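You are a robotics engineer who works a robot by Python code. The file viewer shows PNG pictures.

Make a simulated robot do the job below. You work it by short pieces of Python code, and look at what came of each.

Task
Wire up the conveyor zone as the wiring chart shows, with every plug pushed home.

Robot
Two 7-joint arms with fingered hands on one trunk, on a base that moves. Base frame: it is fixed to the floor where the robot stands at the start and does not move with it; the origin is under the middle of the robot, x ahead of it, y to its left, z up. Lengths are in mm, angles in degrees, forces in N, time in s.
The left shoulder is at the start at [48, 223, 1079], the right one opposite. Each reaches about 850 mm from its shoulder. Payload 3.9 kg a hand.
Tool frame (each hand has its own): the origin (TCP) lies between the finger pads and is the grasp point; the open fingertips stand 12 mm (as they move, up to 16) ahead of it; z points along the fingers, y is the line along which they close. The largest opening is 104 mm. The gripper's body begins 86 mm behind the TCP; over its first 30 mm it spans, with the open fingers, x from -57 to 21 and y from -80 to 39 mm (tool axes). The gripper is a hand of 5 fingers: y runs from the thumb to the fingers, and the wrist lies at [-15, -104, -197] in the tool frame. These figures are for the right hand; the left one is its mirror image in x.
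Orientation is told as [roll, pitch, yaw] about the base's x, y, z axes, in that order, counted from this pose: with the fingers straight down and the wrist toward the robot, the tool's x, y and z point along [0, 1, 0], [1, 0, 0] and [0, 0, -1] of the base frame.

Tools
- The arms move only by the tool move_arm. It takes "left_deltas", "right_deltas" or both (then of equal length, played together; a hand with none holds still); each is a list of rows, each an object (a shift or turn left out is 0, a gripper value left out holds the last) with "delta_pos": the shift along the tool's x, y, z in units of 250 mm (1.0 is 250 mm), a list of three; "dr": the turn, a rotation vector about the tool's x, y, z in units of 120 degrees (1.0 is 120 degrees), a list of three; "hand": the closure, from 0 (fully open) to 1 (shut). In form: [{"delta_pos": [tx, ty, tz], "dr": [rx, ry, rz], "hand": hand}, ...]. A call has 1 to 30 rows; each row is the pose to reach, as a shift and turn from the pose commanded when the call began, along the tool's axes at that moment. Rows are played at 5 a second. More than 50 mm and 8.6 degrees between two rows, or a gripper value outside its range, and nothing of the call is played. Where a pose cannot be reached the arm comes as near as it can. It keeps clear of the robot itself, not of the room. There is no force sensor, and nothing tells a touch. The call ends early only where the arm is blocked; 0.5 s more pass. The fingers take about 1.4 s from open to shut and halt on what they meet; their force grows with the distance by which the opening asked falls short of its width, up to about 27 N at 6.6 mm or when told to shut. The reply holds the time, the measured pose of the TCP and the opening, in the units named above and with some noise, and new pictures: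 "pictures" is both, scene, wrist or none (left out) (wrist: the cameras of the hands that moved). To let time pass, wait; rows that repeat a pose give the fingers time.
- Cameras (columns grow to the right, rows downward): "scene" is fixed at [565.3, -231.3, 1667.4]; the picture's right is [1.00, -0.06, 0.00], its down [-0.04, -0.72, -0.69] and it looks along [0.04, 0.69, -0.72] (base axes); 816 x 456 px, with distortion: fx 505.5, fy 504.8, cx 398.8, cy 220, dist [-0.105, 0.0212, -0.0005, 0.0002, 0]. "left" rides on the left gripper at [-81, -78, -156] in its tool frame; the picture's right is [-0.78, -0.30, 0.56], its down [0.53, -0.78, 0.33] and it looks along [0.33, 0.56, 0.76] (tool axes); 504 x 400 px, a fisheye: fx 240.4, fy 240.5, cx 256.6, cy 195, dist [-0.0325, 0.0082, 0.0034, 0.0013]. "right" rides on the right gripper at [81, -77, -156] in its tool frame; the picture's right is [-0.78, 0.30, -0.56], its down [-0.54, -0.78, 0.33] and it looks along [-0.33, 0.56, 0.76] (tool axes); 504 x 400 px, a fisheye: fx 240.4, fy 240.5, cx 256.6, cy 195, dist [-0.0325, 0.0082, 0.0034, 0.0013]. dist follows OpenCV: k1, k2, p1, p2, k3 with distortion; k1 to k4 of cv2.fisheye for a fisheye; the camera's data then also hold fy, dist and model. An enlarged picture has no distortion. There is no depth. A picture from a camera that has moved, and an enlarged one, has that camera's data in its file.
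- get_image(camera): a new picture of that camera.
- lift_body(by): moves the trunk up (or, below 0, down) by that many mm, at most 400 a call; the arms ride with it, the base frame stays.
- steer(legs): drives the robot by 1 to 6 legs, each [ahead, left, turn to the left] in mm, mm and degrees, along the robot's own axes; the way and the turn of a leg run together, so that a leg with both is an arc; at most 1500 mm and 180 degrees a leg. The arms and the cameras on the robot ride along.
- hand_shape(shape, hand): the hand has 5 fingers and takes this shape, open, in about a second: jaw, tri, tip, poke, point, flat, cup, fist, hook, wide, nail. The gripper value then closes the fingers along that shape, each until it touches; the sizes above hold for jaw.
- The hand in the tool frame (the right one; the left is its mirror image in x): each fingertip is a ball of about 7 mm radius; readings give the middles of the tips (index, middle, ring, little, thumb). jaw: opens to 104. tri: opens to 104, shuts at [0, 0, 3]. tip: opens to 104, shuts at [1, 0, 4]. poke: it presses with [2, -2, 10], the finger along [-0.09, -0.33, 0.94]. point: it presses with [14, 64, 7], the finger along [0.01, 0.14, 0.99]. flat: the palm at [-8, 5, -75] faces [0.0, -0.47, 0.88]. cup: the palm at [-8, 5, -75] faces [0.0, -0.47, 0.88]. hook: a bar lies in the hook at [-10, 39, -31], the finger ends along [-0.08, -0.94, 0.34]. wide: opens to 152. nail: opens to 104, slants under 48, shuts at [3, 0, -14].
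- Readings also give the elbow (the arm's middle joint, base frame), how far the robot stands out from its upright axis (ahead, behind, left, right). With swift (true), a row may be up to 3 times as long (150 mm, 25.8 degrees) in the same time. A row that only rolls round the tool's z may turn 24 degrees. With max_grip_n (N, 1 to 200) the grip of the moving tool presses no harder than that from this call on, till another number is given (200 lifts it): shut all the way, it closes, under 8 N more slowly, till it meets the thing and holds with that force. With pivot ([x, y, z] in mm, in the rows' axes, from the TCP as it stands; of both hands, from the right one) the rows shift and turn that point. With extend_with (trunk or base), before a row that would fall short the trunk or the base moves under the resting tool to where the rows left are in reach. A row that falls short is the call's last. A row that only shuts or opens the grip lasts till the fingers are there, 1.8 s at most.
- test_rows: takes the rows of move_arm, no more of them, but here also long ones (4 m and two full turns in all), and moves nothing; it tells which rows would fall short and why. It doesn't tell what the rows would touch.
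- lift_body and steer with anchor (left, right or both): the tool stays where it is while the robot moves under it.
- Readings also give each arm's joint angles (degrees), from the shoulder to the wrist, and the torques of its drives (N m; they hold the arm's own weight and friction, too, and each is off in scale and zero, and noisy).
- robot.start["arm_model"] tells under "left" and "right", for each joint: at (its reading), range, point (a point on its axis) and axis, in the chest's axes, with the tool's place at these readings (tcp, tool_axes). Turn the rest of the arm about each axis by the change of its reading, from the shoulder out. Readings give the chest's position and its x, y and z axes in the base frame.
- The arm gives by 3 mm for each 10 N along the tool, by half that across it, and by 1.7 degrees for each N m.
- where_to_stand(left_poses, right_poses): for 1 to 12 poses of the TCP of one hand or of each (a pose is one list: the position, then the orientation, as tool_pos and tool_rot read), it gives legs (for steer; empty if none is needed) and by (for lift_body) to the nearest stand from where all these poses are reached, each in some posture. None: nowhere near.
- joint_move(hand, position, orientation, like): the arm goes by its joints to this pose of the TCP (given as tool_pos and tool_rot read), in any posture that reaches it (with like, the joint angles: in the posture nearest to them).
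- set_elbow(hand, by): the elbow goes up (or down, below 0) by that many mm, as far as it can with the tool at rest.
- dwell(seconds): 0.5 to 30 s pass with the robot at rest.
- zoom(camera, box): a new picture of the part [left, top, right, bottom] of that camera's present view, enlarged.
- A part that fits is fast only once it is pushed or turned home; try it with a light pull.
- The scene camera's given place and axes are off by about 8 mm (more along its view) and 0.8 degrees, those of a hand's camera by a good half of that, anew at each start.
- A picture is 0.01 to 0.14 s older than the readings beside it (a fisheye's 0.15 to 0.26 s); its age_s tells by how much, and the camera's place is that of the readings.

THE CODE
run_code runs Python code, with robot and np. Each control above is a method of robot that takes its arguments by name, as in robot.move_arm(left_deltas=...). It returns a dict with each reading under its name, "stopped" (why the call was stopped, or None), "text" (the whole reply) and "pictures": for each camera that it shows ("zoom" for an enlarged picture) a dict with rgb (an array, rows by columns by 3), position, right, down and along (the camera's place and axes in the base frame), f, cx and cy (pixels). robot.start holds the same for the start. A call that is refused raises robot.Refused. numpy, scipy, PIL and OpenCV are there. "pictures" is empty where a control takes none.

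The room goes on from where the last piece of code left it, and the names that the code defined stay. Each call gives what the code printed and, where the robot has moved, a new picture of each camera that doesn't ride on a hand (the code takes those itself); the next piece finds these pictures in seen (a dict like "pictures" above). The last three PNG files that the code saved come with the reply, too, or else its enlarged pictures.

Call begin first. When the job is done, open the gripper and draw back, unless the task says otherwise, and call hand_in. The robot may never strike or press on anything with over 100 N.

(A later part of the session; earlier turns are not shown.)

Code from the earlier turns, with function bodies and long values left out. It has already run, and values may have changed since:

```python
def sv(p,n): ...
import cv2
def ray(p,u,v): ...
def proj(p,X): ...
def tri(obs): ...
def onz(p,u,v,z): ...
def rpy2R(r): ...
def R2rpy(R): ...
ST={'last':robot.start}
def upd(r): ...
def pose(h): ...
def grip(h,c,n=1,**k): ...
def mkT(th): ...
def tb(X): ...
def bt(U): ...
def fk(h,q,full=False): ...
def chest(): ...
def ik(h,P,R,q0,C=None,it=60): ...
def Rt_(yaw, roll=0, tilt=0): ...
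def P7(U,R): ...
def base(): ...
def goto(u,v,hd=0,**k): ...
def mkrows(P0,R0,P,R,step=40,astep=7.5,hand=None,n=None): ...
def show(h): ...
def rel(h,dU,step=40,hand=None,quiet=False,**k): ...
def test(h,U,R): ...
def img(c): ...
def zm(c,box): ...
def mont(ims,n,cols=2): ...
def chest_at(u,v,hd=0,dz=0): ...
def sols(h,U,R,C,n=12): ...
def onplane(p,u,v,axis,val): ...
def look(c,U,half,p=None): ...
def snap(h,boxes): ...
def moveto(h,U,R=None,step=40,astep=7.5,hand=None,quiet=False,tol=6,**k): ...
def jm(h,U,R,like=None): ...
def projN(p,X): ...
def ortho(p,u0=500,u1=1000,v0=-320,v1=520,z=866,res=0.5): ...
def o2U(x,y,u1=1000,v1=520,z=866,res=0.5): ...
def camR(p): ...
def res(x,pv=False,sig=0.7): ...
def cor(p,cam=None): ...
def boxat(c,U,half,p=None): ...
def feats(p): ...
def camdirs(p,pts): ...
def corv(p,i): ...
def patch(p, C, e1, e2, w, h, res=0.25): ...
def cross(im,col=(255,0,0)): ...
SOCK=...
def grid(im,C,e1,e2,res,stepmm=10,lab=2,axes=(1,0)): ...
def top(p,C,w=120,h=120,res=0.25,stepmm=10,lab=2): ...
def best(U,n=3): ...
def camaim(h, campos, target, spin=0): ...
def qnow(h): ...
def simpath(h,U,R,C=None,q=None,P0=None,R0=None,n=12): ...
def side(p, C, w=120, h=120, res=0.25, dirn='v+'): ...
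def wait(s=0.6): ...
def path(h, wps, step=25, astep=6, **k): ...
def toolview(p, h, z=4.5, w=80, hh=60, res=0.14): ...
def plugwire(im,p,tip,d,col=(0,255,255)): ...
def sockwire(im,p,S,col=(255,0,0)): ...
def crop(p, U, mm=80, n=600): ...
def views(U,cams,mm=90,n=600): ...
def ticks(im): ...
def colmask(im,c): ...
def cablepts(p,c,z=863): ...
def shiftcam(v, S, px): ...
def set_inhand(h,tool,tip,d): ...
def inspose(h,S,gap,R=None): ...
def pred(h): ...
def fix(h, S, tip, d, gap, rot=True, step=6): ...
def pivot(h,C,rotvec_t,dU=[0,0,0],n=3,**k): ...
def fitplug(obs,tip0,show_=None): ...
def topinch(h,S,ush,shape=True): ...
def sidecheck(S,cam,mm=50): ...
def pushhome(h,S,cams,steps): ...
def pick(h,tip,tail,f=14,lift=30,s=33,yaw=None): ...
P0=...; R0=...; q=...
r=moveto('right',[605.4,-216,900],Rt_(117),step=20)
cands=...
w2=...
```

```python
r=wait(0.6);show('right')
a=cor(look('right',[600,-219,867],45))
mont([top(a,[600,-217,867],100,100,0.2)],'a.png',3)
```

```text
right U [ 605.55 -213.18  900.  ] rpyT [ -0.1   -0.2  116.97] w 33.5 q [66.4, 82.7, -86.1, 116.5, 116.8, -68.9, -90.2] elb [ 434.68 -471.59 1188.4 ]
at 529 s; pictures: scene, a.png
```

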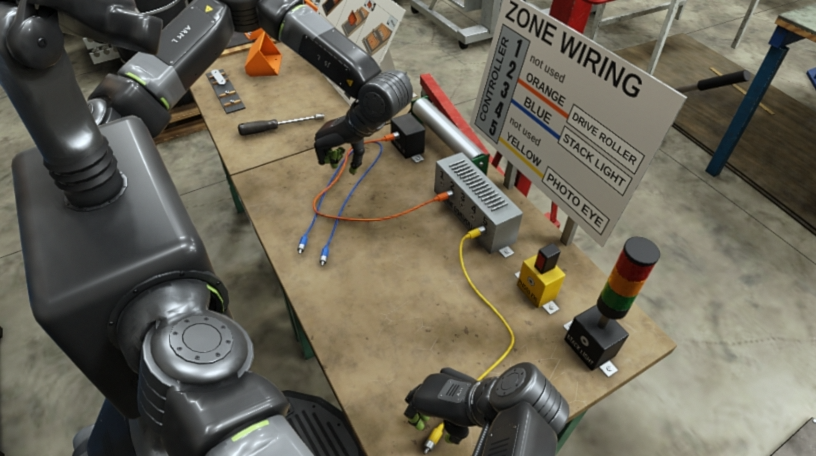

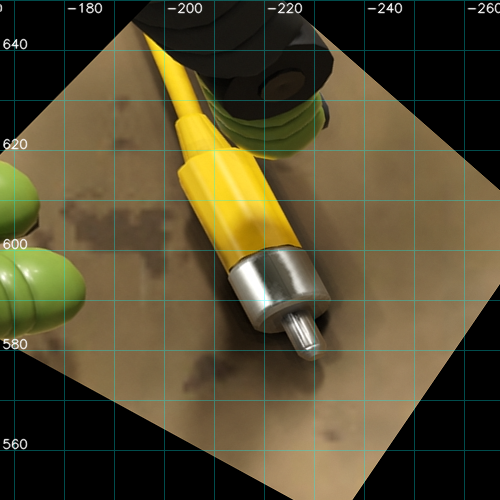

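```python
r=moveto('right',[620,-230,1100],Rt_(117))
q=qnow('right');like=q.copy();like[4]-=180;like[5]*=-1;like[6]+=180
r=jm('right',[620,-230,1100],Rt_(117),like)
r=moveto('right',[607,-215,900],Rt_(117));r=wait(0.7);show('right')
w2=[([640,-190,940],Rt_(150)),([700,-130,945],Rt_(200)),([780,-80,935],Rt_(250)),([845,-72,914],Rt_(270))]
print(path('right',w2,check=True))
a=cor(look('right',[600,-219,867],45))
mont([top(a,[600,-217,867],100,100,0.2)],'a.png',3)
```

```text
right U [ 620.19 -230.16 1100.5 ] rpyT [  0.3    0.4  117.07] w 33.5 q [84.3, 83.0, -67.0, 114.2, 132.5, -97.0, -73.3] elb [ 434.79 -472.31 1216.4 ]
right U [ 620.72 -229.97 1100.8 ] rpyT [ -0.1    0.1  116.97] w 33.6 q [75.0, 82.8, -57.7, 114.1, -48.2, 97.3, 106.8] elb [ 435.3  -470.01 1215.  ]
right U [ 605.63 -214.21  896.9 ] rpyT [  0.3   -0.2  116.97] w 33.6 q [60.8, 82.2, -81.0, 115.8, -64.0, 69.1, 89.8] elb [ 430.36 -468.29 1188.5 ]
right U [ 604.24 -215.55  897.  ] rpyT [  0.2   -0.2  116.97] w 33.6 q [60.8, 82.3, -80.9, 115.9, -63.9, 69.1, 89.8] elb [ 431.84 -468.19 1184.8 ]
every row is in reach
True
at 539 s; pictures: scene, a.png
```

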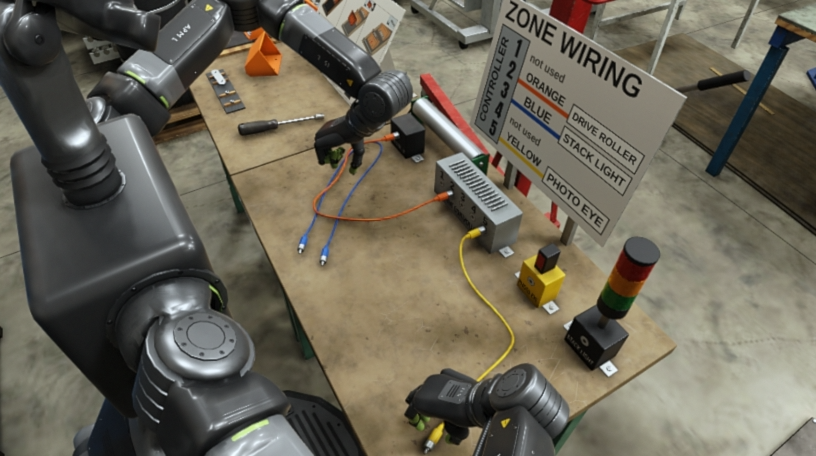

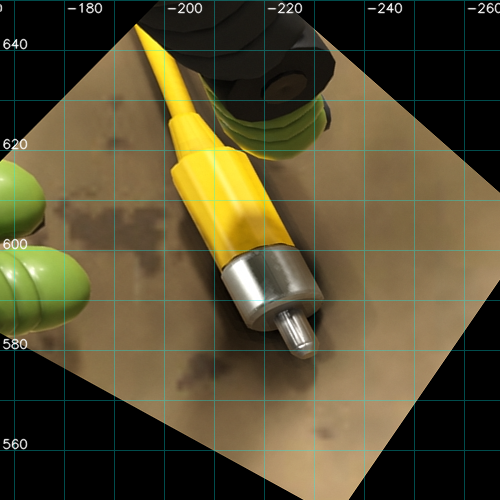

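```python
U,R=camaim('left',[610,290,985],[895,-70,910],90);print(U,simpath('left',U,R))
if path('left',[(U,R)],check=True): r=path('left',[(U,R)],step=35,astep=8)
pick('right',[578.3,-228.5],[627,-203.5])
r=path('right',w2,step=25,astep=7);r=wait(0.8);print(r['right_fingertips'])
S=SOCK['pe']
V=views([865,-70,910],['scene','left','right'],mm=100)
mont([ticks(v['rgb']) for v in V],'a.png',3)
```

```text
[ 735.95  165.44 1058.8 ] (array([ 52.17,  63.06, -76.18, 130.57, -47.47,  -7.27,  21.23]), np.float64(5.64487762300346e-11), array([ 424.52,  582.15, 1118.51]))
every row is in reach
left U [ 737.74  166.33 1058.4 ] rpyT [  88.2     1.5  -108.23] w 26.2 q [49.3, 62.4, -72.4, 130.2, -34.6, -5.9, 8.0] elb [ 424.28  583.19 1110.7 ]
right U [ 608.21 -213.63  872.5 ] rpyT [  0.     0.   116.97] w 33.5 q [58.3, 80.0, -82.2, 113.0, -65.3, 66.5, 87.5] elb [ 441.25 -467.13 1178.9 ]
closed 5.7 [[8.7, 10.6, 5.0], [-7.9, 8.5, 3.6], [-24.9, -6.6, -55.5], [-36.4, -7.7, -62.0], [-0.4, -16.6, 3.5]]
right U [ 608.59 -213.04  900.9 ] rpyT [  0.1    0.   116.97] w 6.6 q [60.4, 81.9, -79.9, 115.4, -63.8, 69.7, 90.0] elb [ 432.17 -468.9  1187.9 ]
lifted 6.6 [[8.2, 10.1, 3.3], [-9.2, 8.0, 4.5], [-25.5, -5.1, -65.8], [-36.9, -5.5, -69.7], [-0.2, -14.8, 3.1]] 548.3
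right U [845.32 -70.28 914.  ] rpyT [  0.1    0.1  -89.93] w 6.0 q [95.0, 15.2, -118.5, 74.4, -95.5, 97.6, -27.3] elb [ 672.59 -193.85 1236.  ]
[[7.8, 9.8, 4.8], [-8.2, 7.4, 4.2], [-25.4, -4.2, -64.7], [-36.9, -5.5, -69.7], [-1.3, -14.7, 2.7]]
at 554 s; pictures: scene, a.png
```

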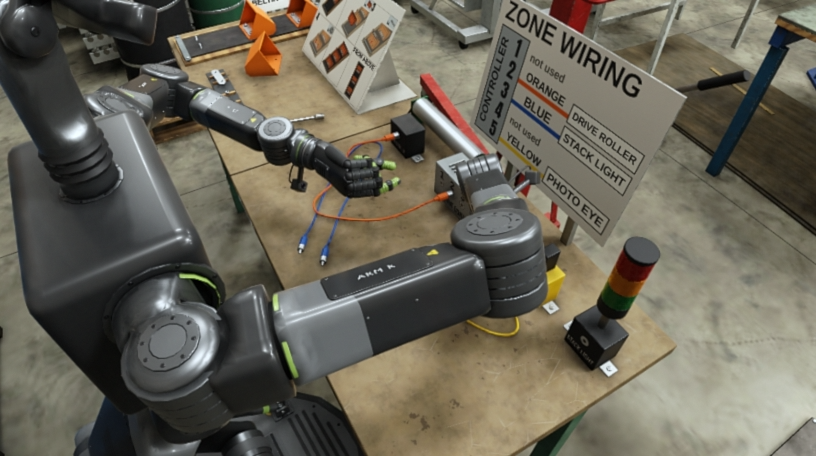

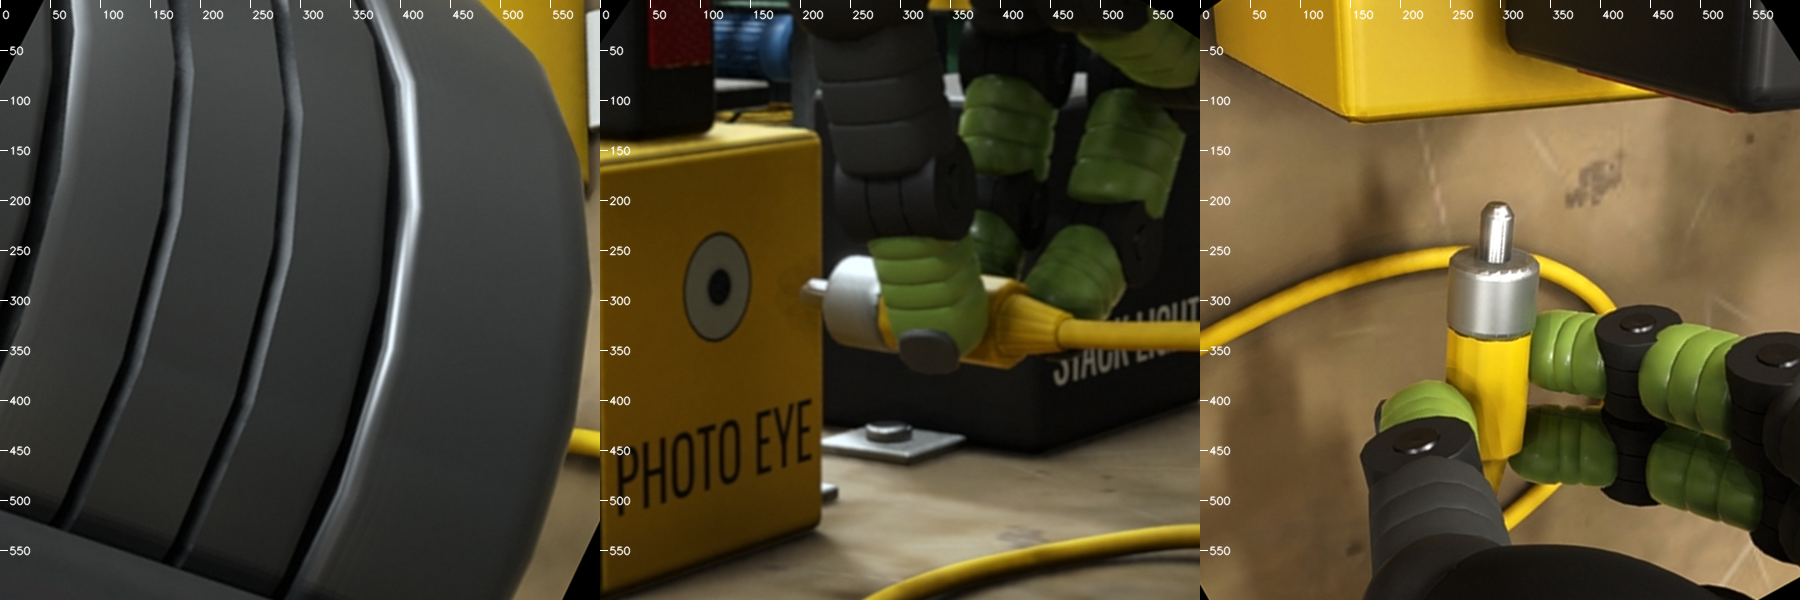

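```python
print([projN(v,bt(S)) for v in V[1:2]])
Vs=[shiftcam(V[1],S,(118,286)),V[2]]
tip,d=fitplug([(Vs[1],2.25,(297,219)),(Vs[1],9.5,(294,261)),(Vs[1],21.5,(291,326)),(Vs[1],43.5,(283,447)),(Vs[0],53.7,(466,333)),(Vs[0],2.25,(212,292))],[878,-70,910])
mont([plugwire(v['rgb'],v,tip,d) for v in Vs],'b.png',3)
r=fix('right',S,tip,d,5);r=wait(0.8);show('right')
V=views([880,-70,910],['left','right'],mm=80)
mont([ticks(v['rgb']) for v in V],'a.png',3)
```

```text
[array([129.43, 283.85])]
tip [881.73 -69.22 910.79] yaw -3.0 pitch 1.9 res [-1. -2. -0. -1. -2.  2. -1. -3.  2. -1.  3. -1.]
right U [860.15 -73.7  913.8 ] rpyT [ -1.7    0.2  -86.63] w 6.5 q [94.6, 14.6, -118.8, 70.7, -96.2, 96.6, -34.0] elb [ 673.49 -191.18 1234.1 ]
at 557 s; pictures: scene, b.png, a.png
```

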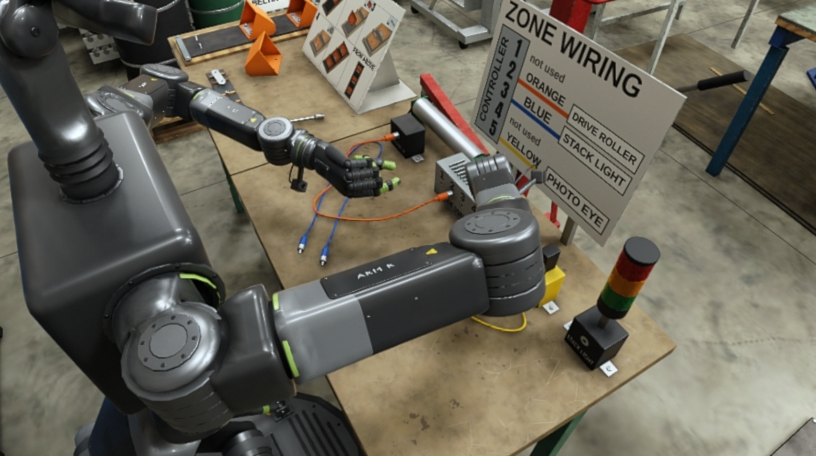

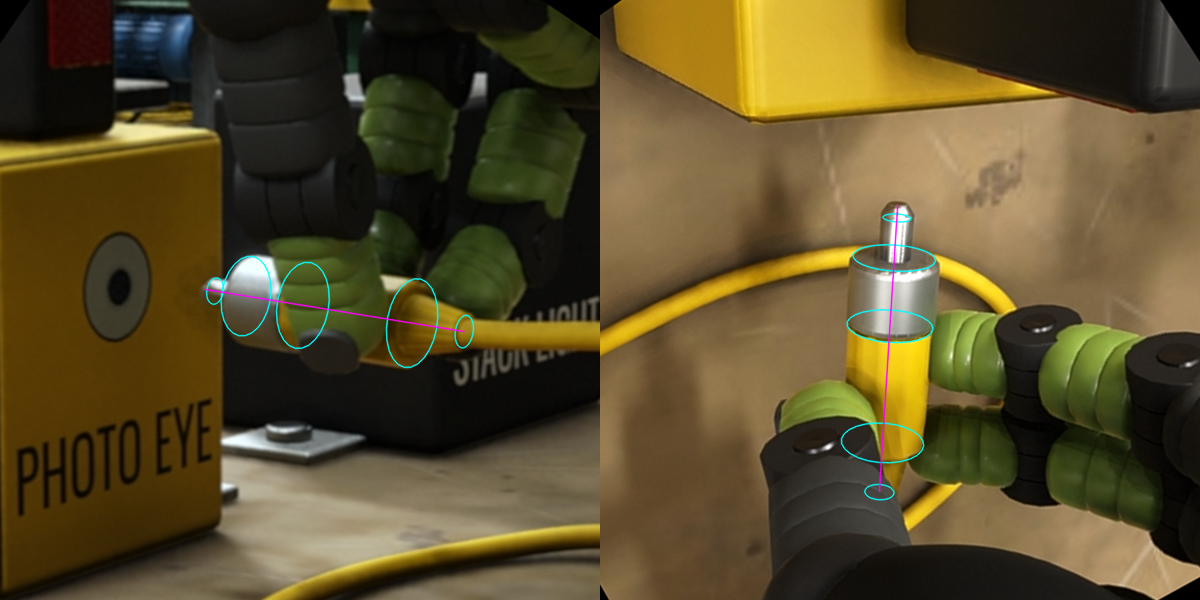

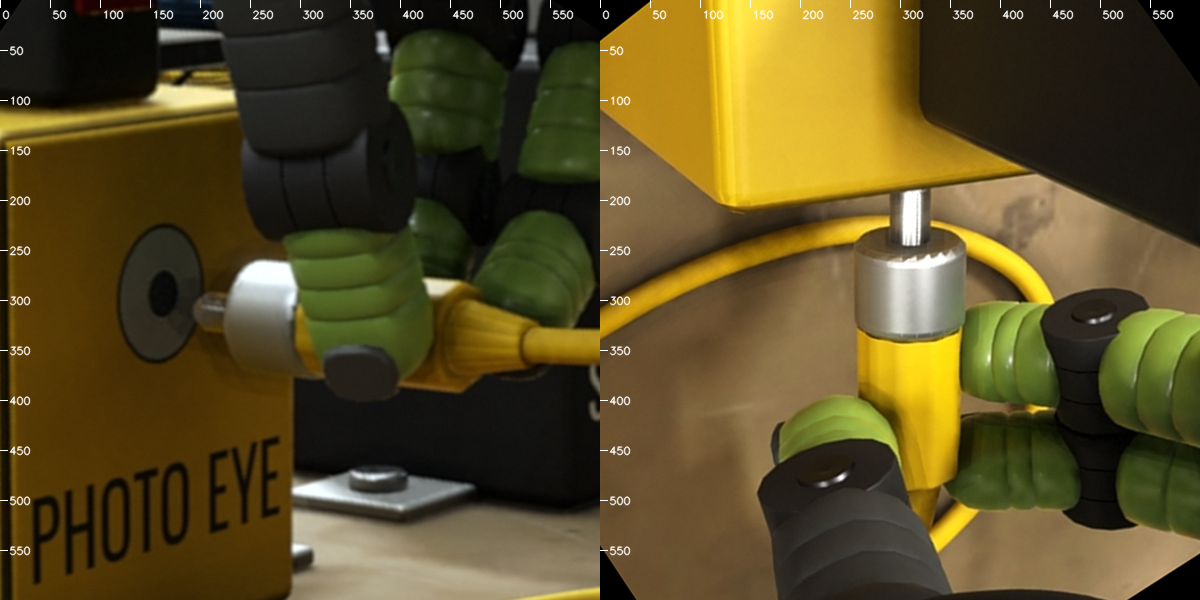

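```python
Vs=[shiftcam(V[0],S,(161,293)),V[1]]
tip,d=fitplug([(Vs[1],9.5,(311,243)),(Vs[1],21.5,(310,324)),(Vs[1],43.5,(307,472)),(Vs[0],53.7,(532,346)),(Vs[0],2.25,(209,311))],[895,-70,910])
r=fix('right',S,tip,d,1.0,rot=False);r=wait(0.8);show('right');print(r['right_joint torques'])
V=views([885,-70,910],['left','right'],mm=70)
mont([ticks(v['rgb']) for v in V],'a.png',3)
```

```text
tip [896.42 -72.71 907.47] yaw -0.4 pitch -0.3 res [-2. -1. -1.  2.  1. -3. -0. -1.  3. -1.]
right U [862.03 -72.25 916.8 ] rpyT [ -1.7    0.2  -86.63] w 6.5 q [94.7, 14.1, -118.6, 69.7, -96.0, 96.8, -34.6] elb [ 675.4  -190.85 1235.  ]
[19.08, -1.1, 6.04, -1.03, -0.58, 0.65, -0.05]
at 559 s; pictures: scene, a.png
```

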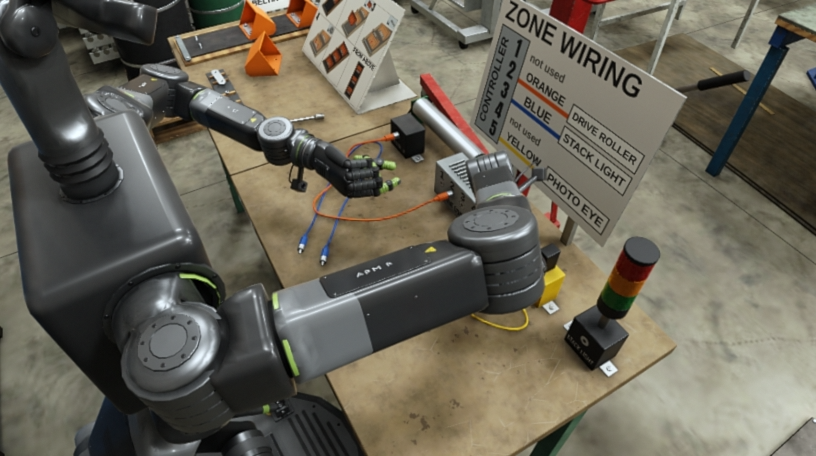

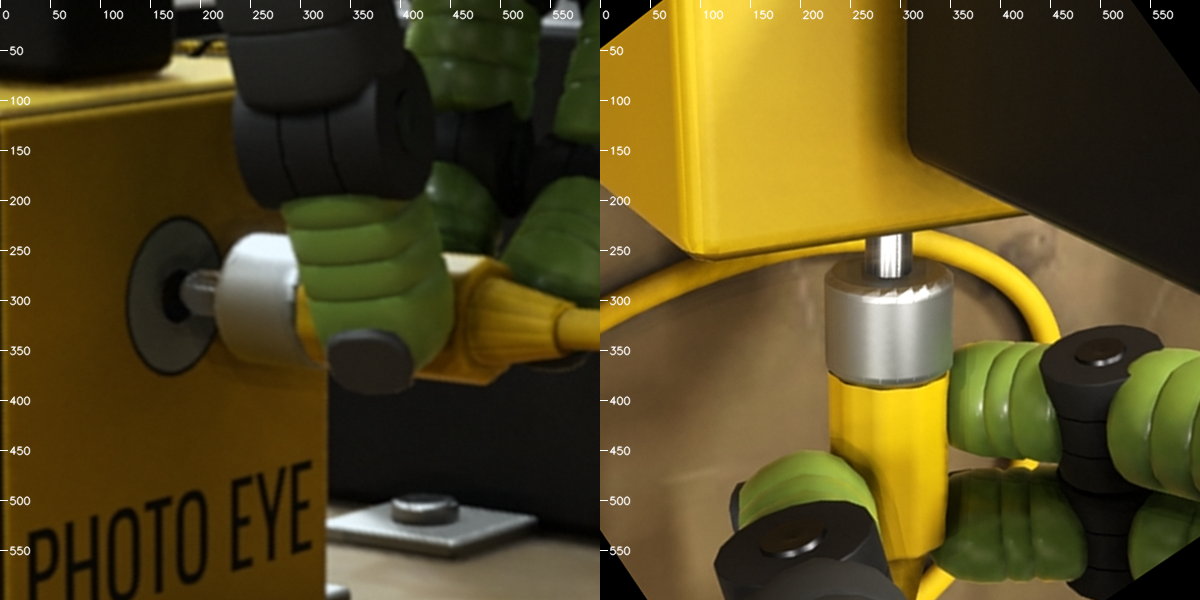

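```python
r=rel('right',[0,-0.5,-0.9],quiet=True)
r=rel('right',[9,0.8,0],step=1.5,quiet=True);r=wait(0.8);show('right');print(r['right_joint torques'],r['right_fingertips'])
V=views([885,-70,910],['left','right'],mm=70)
mont([ticks(v['rgb']) for v in V],'a.png',3)
```

```text
right U [869.18 -72.02 916.5 ] rpyT [ -1.9    0.3  -86.43] w 6.5 q [94.2, 13.3, -118.6, 67.1, -96.1, 96.6, -36.5] elb [ 675.46 -182.84 1232.9 ]
[20.67, -0.82, 6.05, -2.49, -1.67, -0.07, 0.15] [[7.8, 9.8, 4.8], [-10.0, 7.2, 4.0], [-25.8, -4.7, -66.0], [-36.9, -5.5, -69.7], [-1.3, -14.7, 2.7]]
at 562 s; pictures: scene, a.png
```

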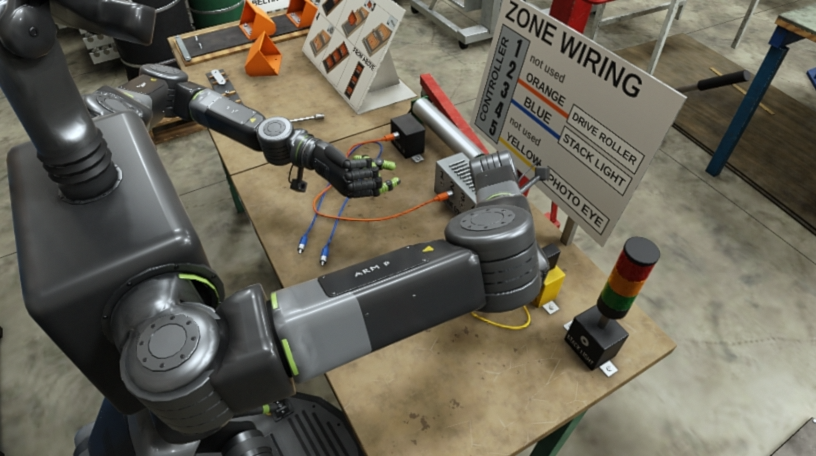

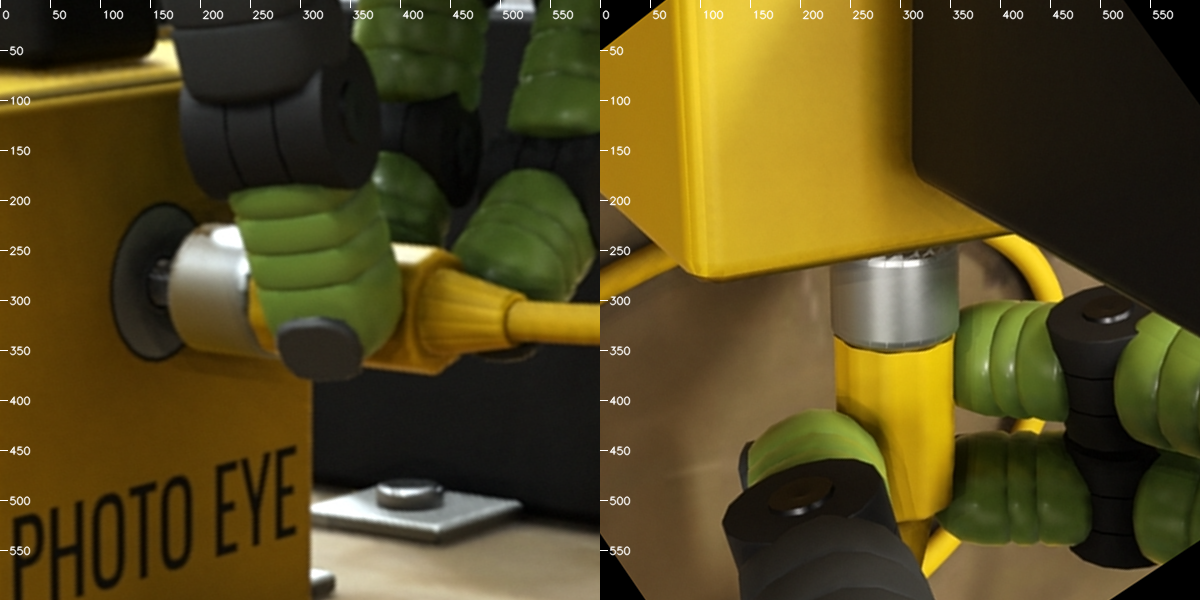

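```python
r=rel('right',[6,1.0,0],step=1.2,quiet=True);r=wait(0.6);print(r['right_joint torques'],r['right_fingertips'])
V0=views([885,-70,910],['left'],mm=70)
r=rel('right',[-4,0,0],step=4,quiet=True);r=grip('right',0.74,2)
topinch('right',S,864)
V=views([875,-70,910],['left','right'],mm=80)
mont([ticks(v['rgb']) for v in V0+V],'a.png',3)
```

```text
[22.75, -0.79, 6.63, -4.15, -2.85, -1.25, 0.37] [[7.0, 8.4, 4.0], [-10.0, 7.2, 4.0], [-25.8, -4.7, -66.0], [-36.9, -5.5, -69.7], [-2.3, -14.9, 2.3]]
right U [849.34 -69.93 963.6 ] rpyT [  0.    -0.1  -90.03] w 27.9 q [99.6, 16.0, -116.5, 75.4, -93.3, 101.8, -29.4] elb [ 670.87 -200.21 1263.7 ]
right U [856.88 -72.19 909.4 ] rpyT [ -0.1   -0.2  -89.93] w 23.6 q [93.7, 14.1, -118.4, 70.3, -96.2, 97.3, -29.8] elb [ 673.55 -189.12 1230.3 ]
[19.03, -0.82, 5.92, -0.96, -0.55, 0.73, -0.06] [[0.4, 20.2, 4.8], [-9.5, -3.4, -46.7], [-24.7, -6.9, -55.6], [-36.0, -8.4, -60.5], [0.5, -20.7, 2.8]]
at 573 s; pictures: scene, a.png
```

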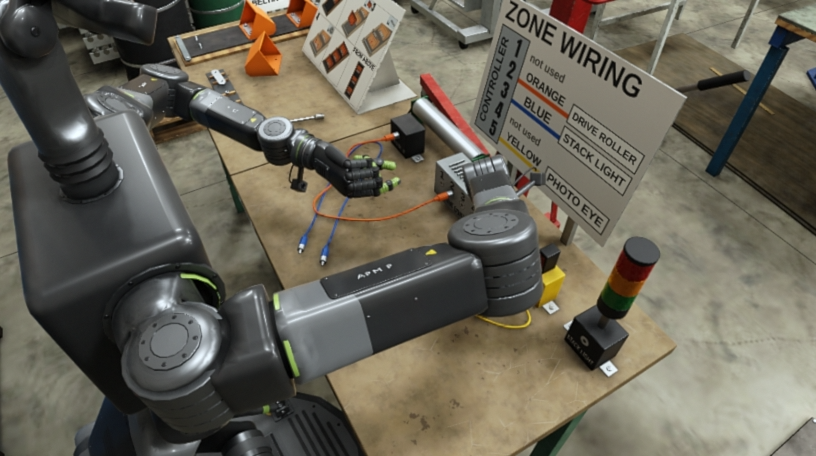

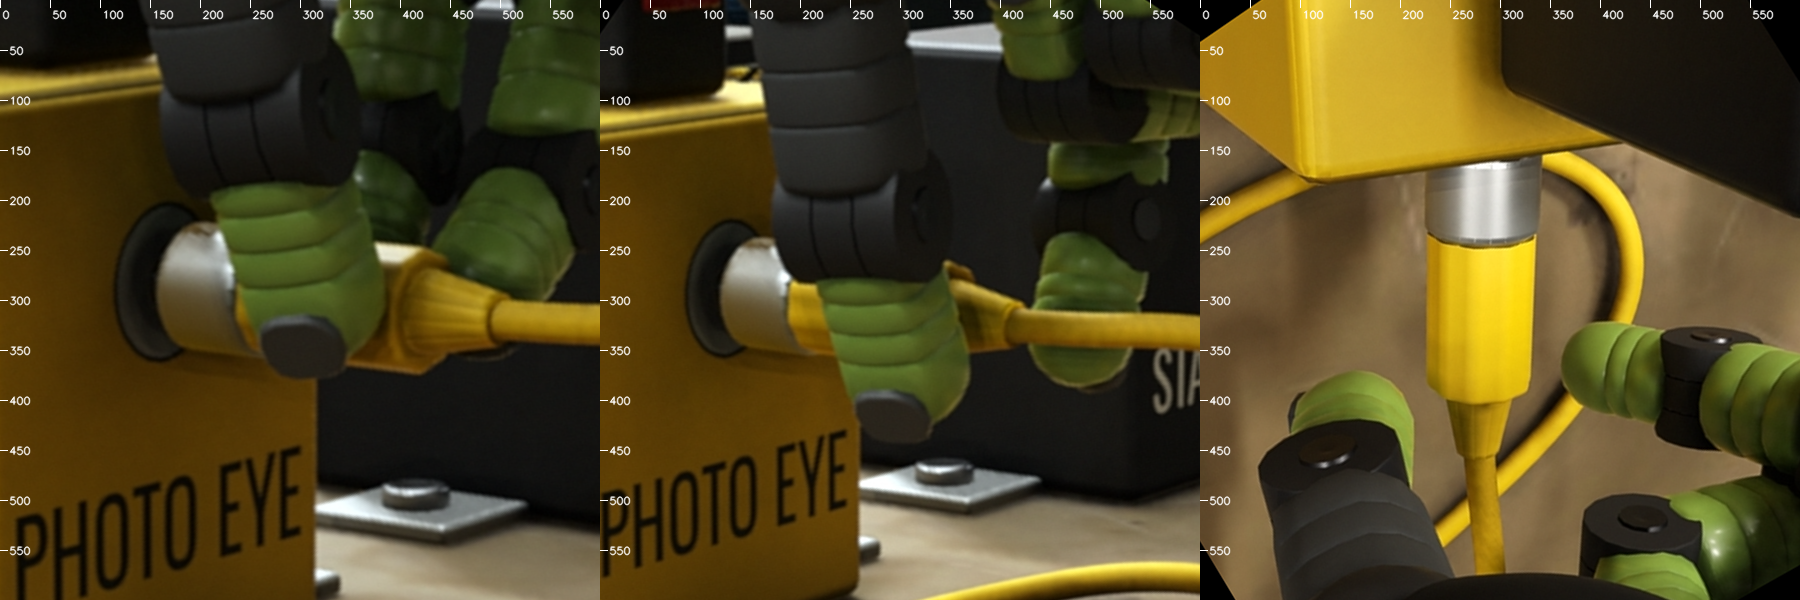

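```python
r=rel('right',[0,1.8,3.3],quiet=True)
out=pushhome('right',S,['left'],[[12,2,0.3],[9,1.6,0]])
```

```text
pinch [856.18 -68.46 912.7 ] [1.2, 8.5, 4.0] [0.3, -10.2, 3.2] [19.64 -1.69  6.3  -1.37 -0.93  0.35 -0.01]
[862.94 -68.6  911.1 ] [ 3.51  0.78  0.63 -2.75 -2.14 -1.69  0.29] [1.3, 9.2, 3.8] [-2.1, -6.5, 1.5]
[863.79 -67.   911.6 ] [ 9.55  0.92  1.6  -7.15 -5.7  -4.46  0.83] [0.5, 10.8, 5.1] [-2.9, -6.6, 2.3]
at 584 s; pictures: scene, a.png, b.png
```

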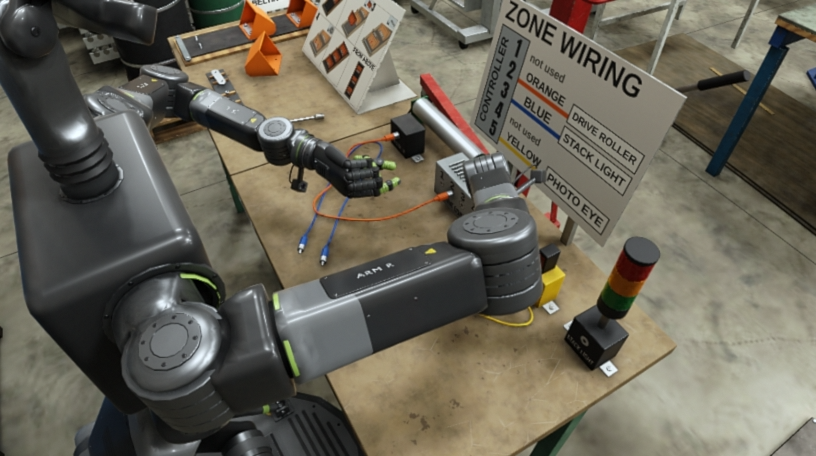

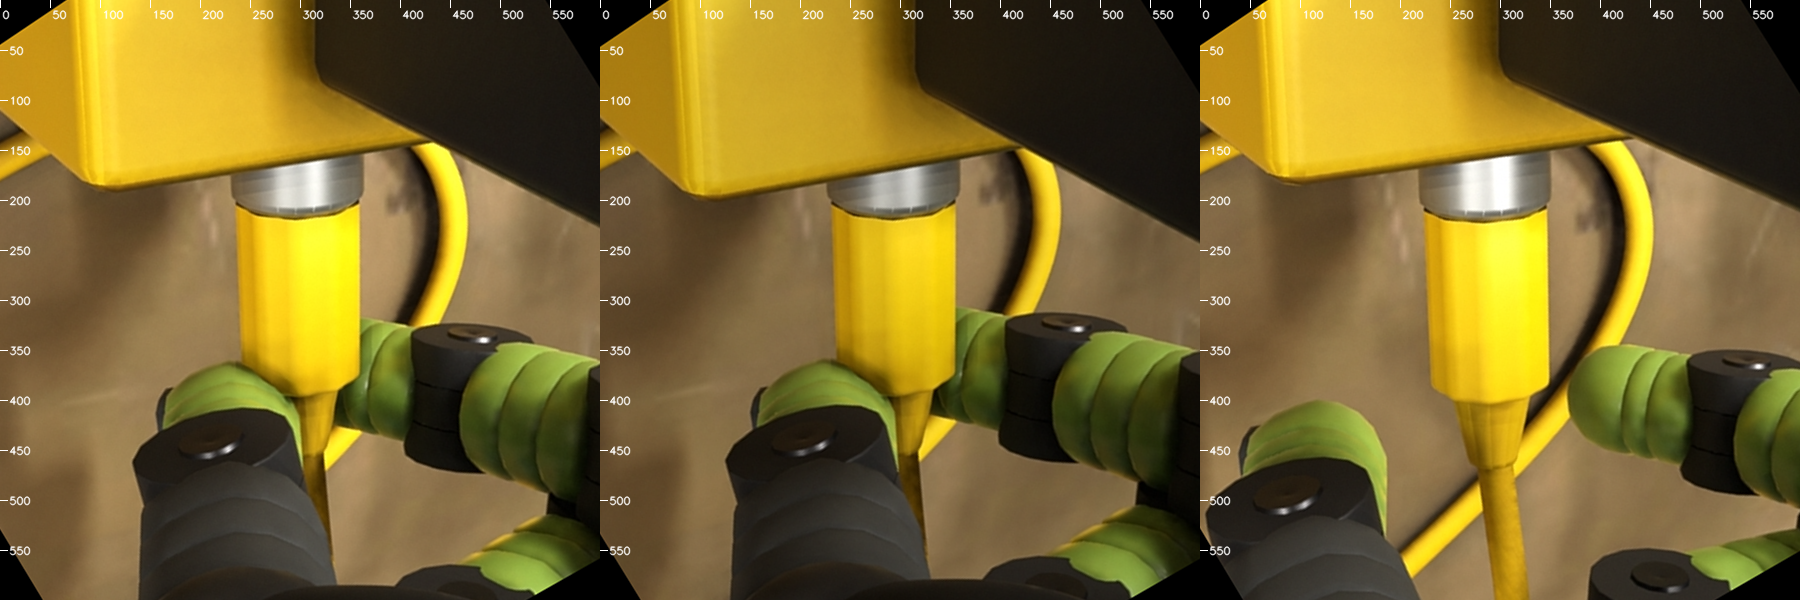

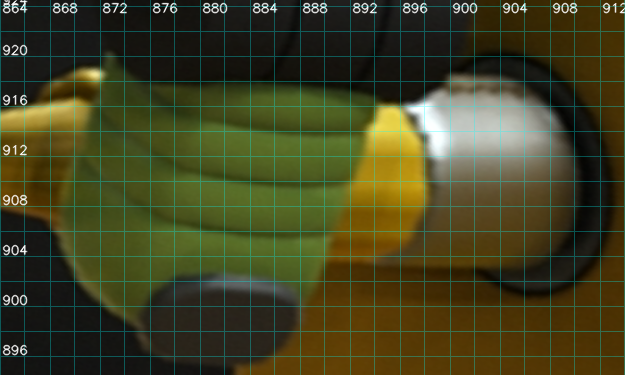

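```python
r=path('right',[(tb(pose('right')[0])+[-4,0,50],Rt_(-90)),([760,-80,1010],Rt_(240)),([680,-60,1010],Rt_(170))],step=30)
r=upd(robot.hand_shape(shape='tri',hand='right'));r=grip('right',0.70,1)
r=upd(robot.hand_shape(shape='tri',hand='left'));r=grip('left',0.70,1)
s=cor(look('scene',[700,140,865],140));s2_=cor(look('scene',[595,245,867],40))
mont([top(s,[700,140,864],760,440,0.85,20,2),top(s2_,[595,245,867],160,130,0.25)],'a.png',2)
C=chest()
for o in sols('left',[580,268,870],Rt_(-33),C,14): print(*o)
print(simpath('left',[620,420,1000],Rt_(-33)))
```

```text
right U [ 678.79  -59.19 1009.9 ] rpyT [  0.3    0.2  170.07] w 26.1 q [109.8, 35.2, -119.1, 98.1, -41.8, 85.5, 63.8] elb [ 626.68 -306.91 1305.2 ]
[-14.83  18.76  -0.73 141.39  33.13 -87.52 -16.38] [241.93 391.62 918.81]
[ 37.02  71.69 -74.34 141.38  26.99 -51.04  43.67] [ 365.59  601.7  1128.85]
[ -6.3   52.85 -22.59 141.38  35.11 -66.06  15.13] [ 287.    546.91 1018.6 ]
[ -14.38    6.71    4.78  141.4  -150.22   94.3   152.62] [245.54 326.51 903.87]
(array([ 63.35,  97.72, -70.48, 130.31,  91.4 , -44.96,  -5.93]), np.float64(24.098302786822625), array([ 268.66,  616.02, 1240.96]))
at 595 s; pictures: scene, a.png
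```

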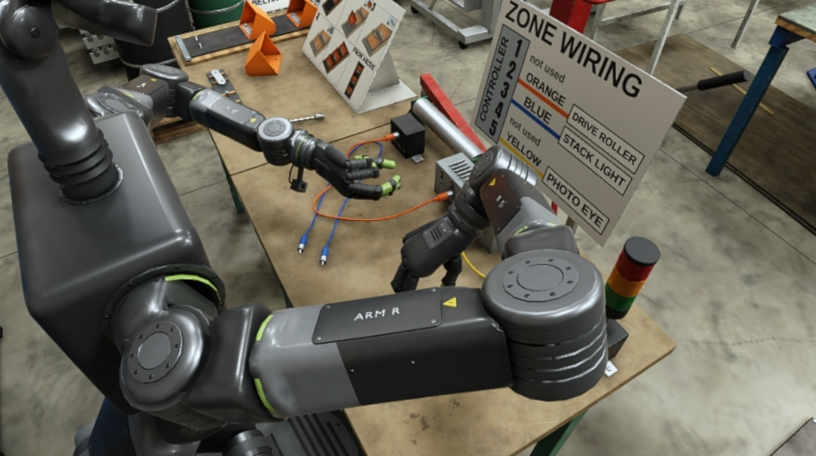

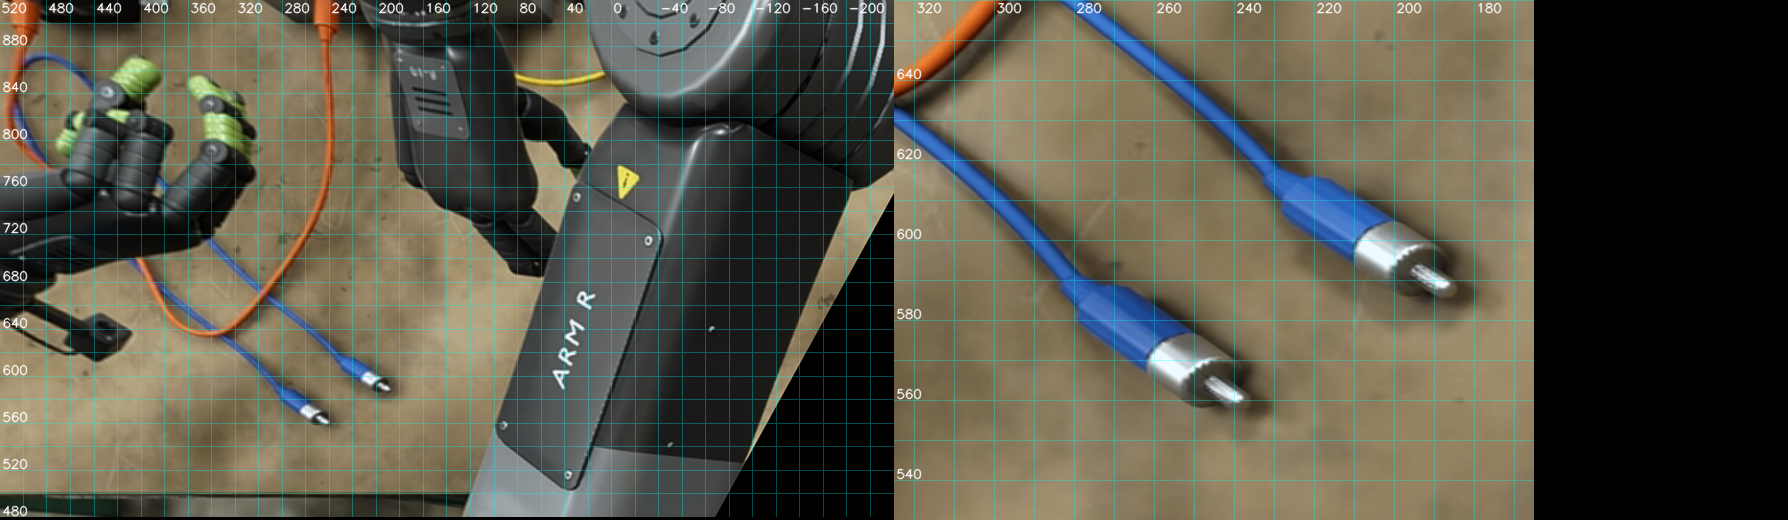

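```python
r=goto(250,70,4.7);show('left');show('right')
wl=[([660,300,1060],pose('left')[1]),([620,450,1020],Rt_(-33))]
wl2=[([585,280,930],Rt_(-33)),([578,265,870],Rt_(-33)),([620,180,940],Rt_(10))]
print(path('left',wl+wl2,check=True))
wr=[([620,150,980],Rt_(149)),([604.7,213.2,900],Rt_(149))]
print(path('right',wr,check=True))
```

```text
base [248.07  72.25   4.27]
left U [ 668.1   170.99 1059.1 ] rpyT [  88.1     1.4  -108.23] w 31.1 q [47.3, 61.9, -71.3, 129.8, -35.7, -5.6, 8.0] elb [ 348.57  580.63 1109.5 ]
right U [ 608.8   -57.46 1009.6 ] rpyT [  0.3    0.2  169.97] w 32.3 q [109.8, 35.3, -119.1, 98.1, -41.8, 85.5, 63.7] elb [ 554.86 -305.32 1304.5 ]
every row is in reach
True
right hand would fall short: row 13, 14 (row 13: the arm would meet the other arm; short by 19.0 mm and 0.0 degrees; the last pose is in reach with the trunk moved by -50.0 mm; with extend_with the robot looks for a place from which the rows are in reach)
False
at 596 s; pictures: scene
```

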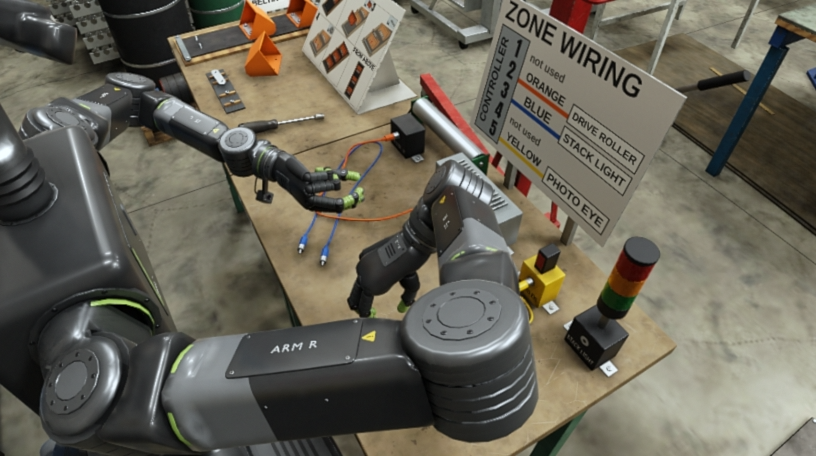

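```python
r=path('left',wl,step=30,astep=7)
if path('right',wr,check=True):
    r=path('right',wr,step=30);r=grip('right',0.73,1);r=wait(0.7);print(r['right_width']);show('right')
    a=cor(look('right',[600,208,867],50))
    mont([top(a,[597,215,867],120,100,0.2)],'a.png',3)
```

```text
left U [ 621.41  451.11 1018.4 ] rpyT [ -0.2   -0.2  -33.23] w 31.1 q [36.7, 84.4, -35.3, 115.1, 93.3, -56.2, -11.4] elb [ 259.79  622.84 1205.7 ]
every row is in reach
right U [603.4 212.9 901.7] rpyT [ -0.1    0.1  148.97] w 32.3 q [89.7, -2.3, -114.7, 68.6, -40.5, 62.7, 86.6] elb [ 599.51  -92.92 1214.9 ]
26.0
right U [603.9  212.78 901.9 ] rpyT [ -0.3    0.1  148.97] w 26.0 q [89.7, -2.2, -114.7, 68.6, -40.5, 62.6, 86.5] elb [ 598.46  -92.33 1214.9 ]
at 606 s; pictures: scene, a.png
```

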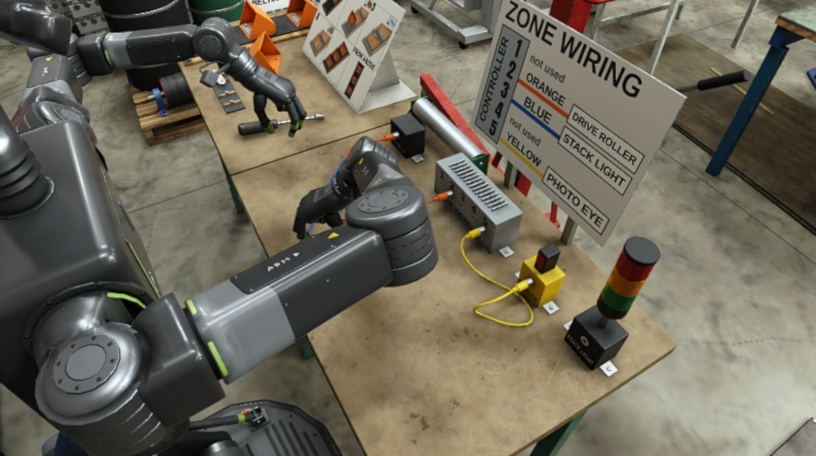

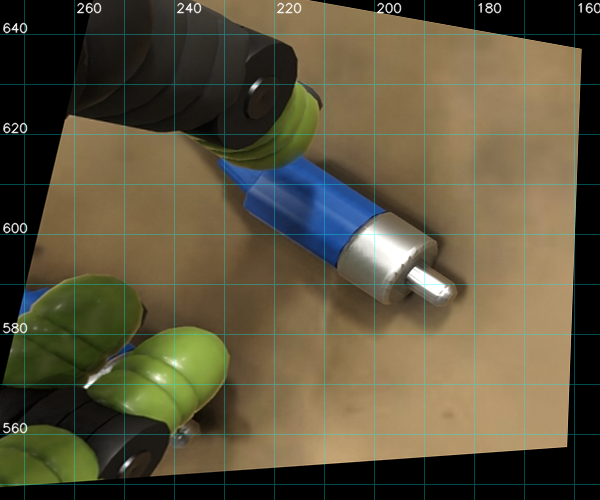

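```python
pick('right',[587,183.5],[615.5,229.5],lift=24)
r=path('right',[([605,130,925],Rt_(155)),([650,-50,945],Rt_(175))],step=35,astep=8)
r=path('left',[([590,290,940],Rt_(-33)),([578,265,902],Rt_(-33))],step=40);r=wait(0.5);print(r['clock'],r['left_width'],r['right_width'])
a=cor(look('left',[578,262,867],60))
mont([top(a,[580,265,867],140,120,0.22)],'a.png',3)
```

```text
right U [604.72 212.4  871.9 ] rpyT [  0.     0.2  147.97] w 26.5 q [82.0, -1.2, -108.3, 65.9, -50.9, 65.1, 89.2] elb [ 597.42  -97.69 1173.9 ]
closed 9.0 [[9.3, 8.7, 3.7], [-9.3, 9.4, 4.1], [-25.0, -7.2, -57.1], [-37.4, -8.2, -64.4], [0.6, -14.9, 2.3]]
right U [605.56 212.56 892.3 ] rpyT [  0.     0.   147.97] w 8.2 q [84.2, -0.3, -107.3, 67.9, -50.1, 66.0, 90.7] elb [ 602.46 -102.54 1189.1 ]
lifted 8.2 [[9.3, 8.7, 3.7], [-8.5, 10.8, 3.3], [-24.5, -5.5, -65.3], [-36.4, -6.0, -70.0], [0.3, -14.4, 2.7]] 610.3
right U [652.21 -49.49 947.1 ] rpyT [  0.2   -0.3  175.07] w 8.5 q [92.1, 30.5, -108.0, 83.3, -54.3, 92.7, 57.3] elb [ 580.31 -275.65 1228.7 ]
left U [575.42 266.41 900.  ] rpyT [  0.1    0.3  -33.03] w 31.1 q [28.0, 59.0, -48.8, 133.0, 43.1, -63.3, 26.2] elb [ 315.76  576.8  1073.5 ]
615.2 31.1 8.3
at 615 s; pictures: scene, a.png
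```

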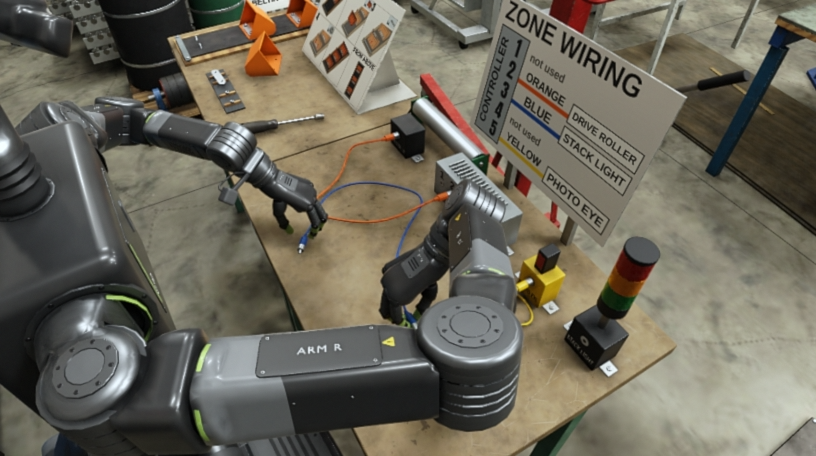

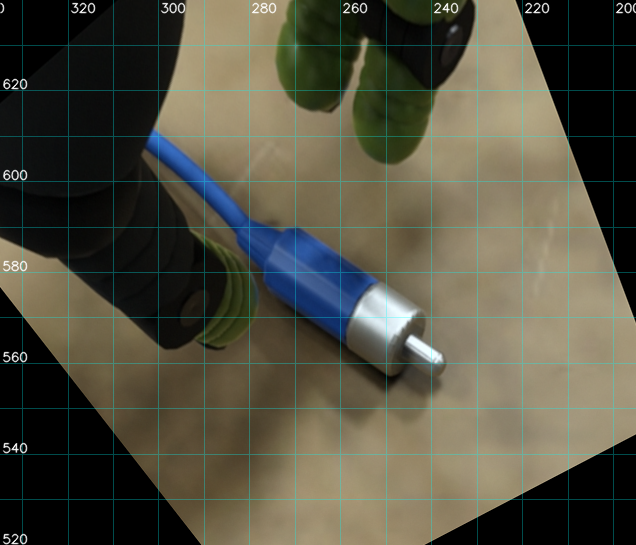

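```python
pick('left',[559.5,237],[588.5,282],lift=24)
r=path('left',[([570,215,925],Rt_(-40)),([575,150,945],Rt_(-60))],step=30)
r=path('right',[([650,-130,950],Rt_(215)),([680,-190,945],Rt_(265))],step=30)
r=goto(320,60,0);show('left');show('right')
S=SOCK['sl']
p=img('left');px=proj(cor(p,'left'),bt(S));print(px)
im=p['rgb'].copy();cv2.circle(im,tuple(int(x) for x in px),8,(255,0,0),1)
mont([im,img('right')],'a.png')
w2=[([790,-215,925],Rt_(270)),([842,-217,914],Rt_(270))]
print(path('right',w2,check=True))
```

```text
left U [579.57 262.74 872.6 ] rpyT [  0.2   -0.1  -33.03] w 31.1 q [25.0, 57.5, -50.2, 130.0, 39.0, -59.6, 25.4] elb [ 311.44  567.89 1062.4 ]
closed 8.0 [[-9.2, 9.0, 4.6], [7.2, 8.7, 3.8], [25.3, -6.8, -56.0], [36.1, -8.2, -61.7], [0.4, -16.8, 4.2]]
left U [579.44 262.47 892.9 ] rpyT [  0.1    0.   -33.03] w 5.0 q [27.3, 58.0, -49.0, 132.0, 41.7, -62.4, 25.9] elb [ 320.57  576.02 1068.6 ]
lifted 5.0 [[-9.2, 7.0, 4.9], [9.1, 8.4, 4.1], [24.7, -7.6, -63.0], [35.8, -6.0, -70.1], [0.7, -16.3, 3.1]] 619.1
left U [576.4  147.82 946.2 ] rpyT [  0.1    0.2  -59.73] w 4.6 q [44.0, 39.8, -55.7, 129.0, 56.7, -74.4, 8.8] elb [ 417.83  507.99 1045.8 ]
right U [ 681.36 -189.63  942.3 ] rpyT [  0.2   -0.1  -94.73] w 8.3 q [100.7, 41.2, -120.2, 106.5, -100.0, 100.8, -16.2] elb [ 548.42 -330.54 1270.8 ]
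base [322.09  59.4   -0.03]
left U [652.96 113.   945.7 ] rpyT [  0.     0.2  -63.83] w 5.0 q [43.6, 39.9, -55.7, 128.7, 56.5, -73.9, 8.6] elb [ 518.55  482.85 1047.3 ]
right U [ 731.21 -231.75  943.5 ] rpyT [  0.2    0.   -99.03] w 7.7 q [100.7, 41.1, -120.2, 106.5, -99.9, 100.8, -16.2] elb [ 587.78 -362.43 1266.6 ]
[183.11  91.33]
every row is in reach
True
at 627 s; pictures: scene, a.png
```

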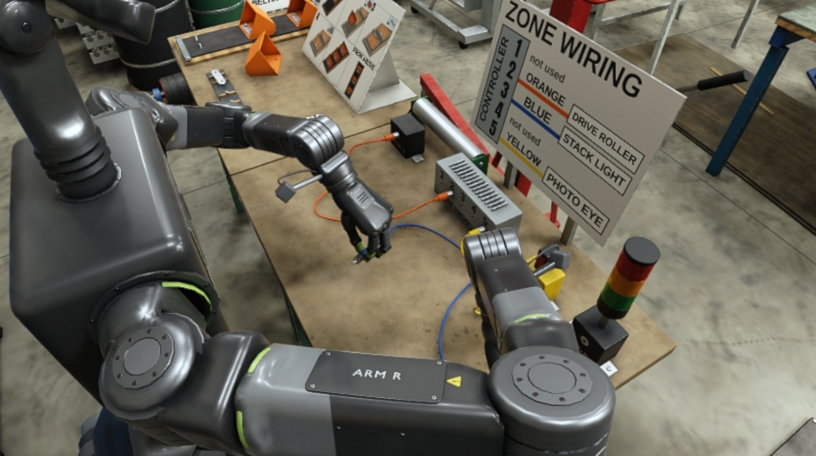

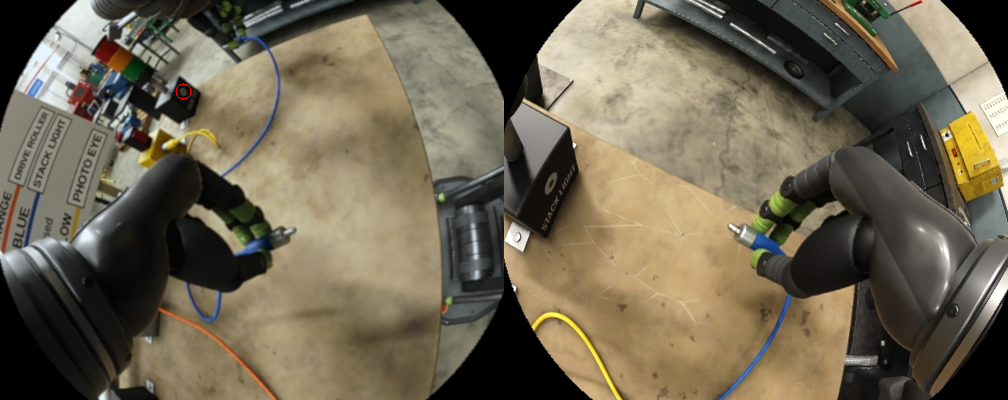

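```python
r=path('right',w2,step=25);r=wait(0.8);print(r['right_fingertips'],r['left_fingertips'])
V=views([865,-215,910],['left','right'],mm=100)
Pl=tb(pose('left')[0])+[0,0,-4];Vl=views(Pl,['scene','left'],mm=90)
mont([ticks(v['rgb']) for v in V+Vl],'a.png',2)
```

```text
right U [ 841.49 -215.82  914.  ] rpyT [ -0.1    0.2  -89.83] w 7.7 q [94.6, 28.9, -119.2, 80.1, -104.6, 93.0, -36.7] elb [ 627.53 -306.98 1244.7 ]
[[9.5, 8.1, 3.8], [-9.3, 8.8, 5.1], [-24.3, -4.3, -64.9], [-37.0, -5.7, -70.6], [-0.5, -14.3, 2.5]] [[-8.3, 6.9, 4.8], [9.2, 7.8, 3.8], [25.1, -4.1, -66.5], [36.8, -5.3, -69.8], [0.1, -13.8, 3.2]]
at 630 s; pictures: scene, a.png
```

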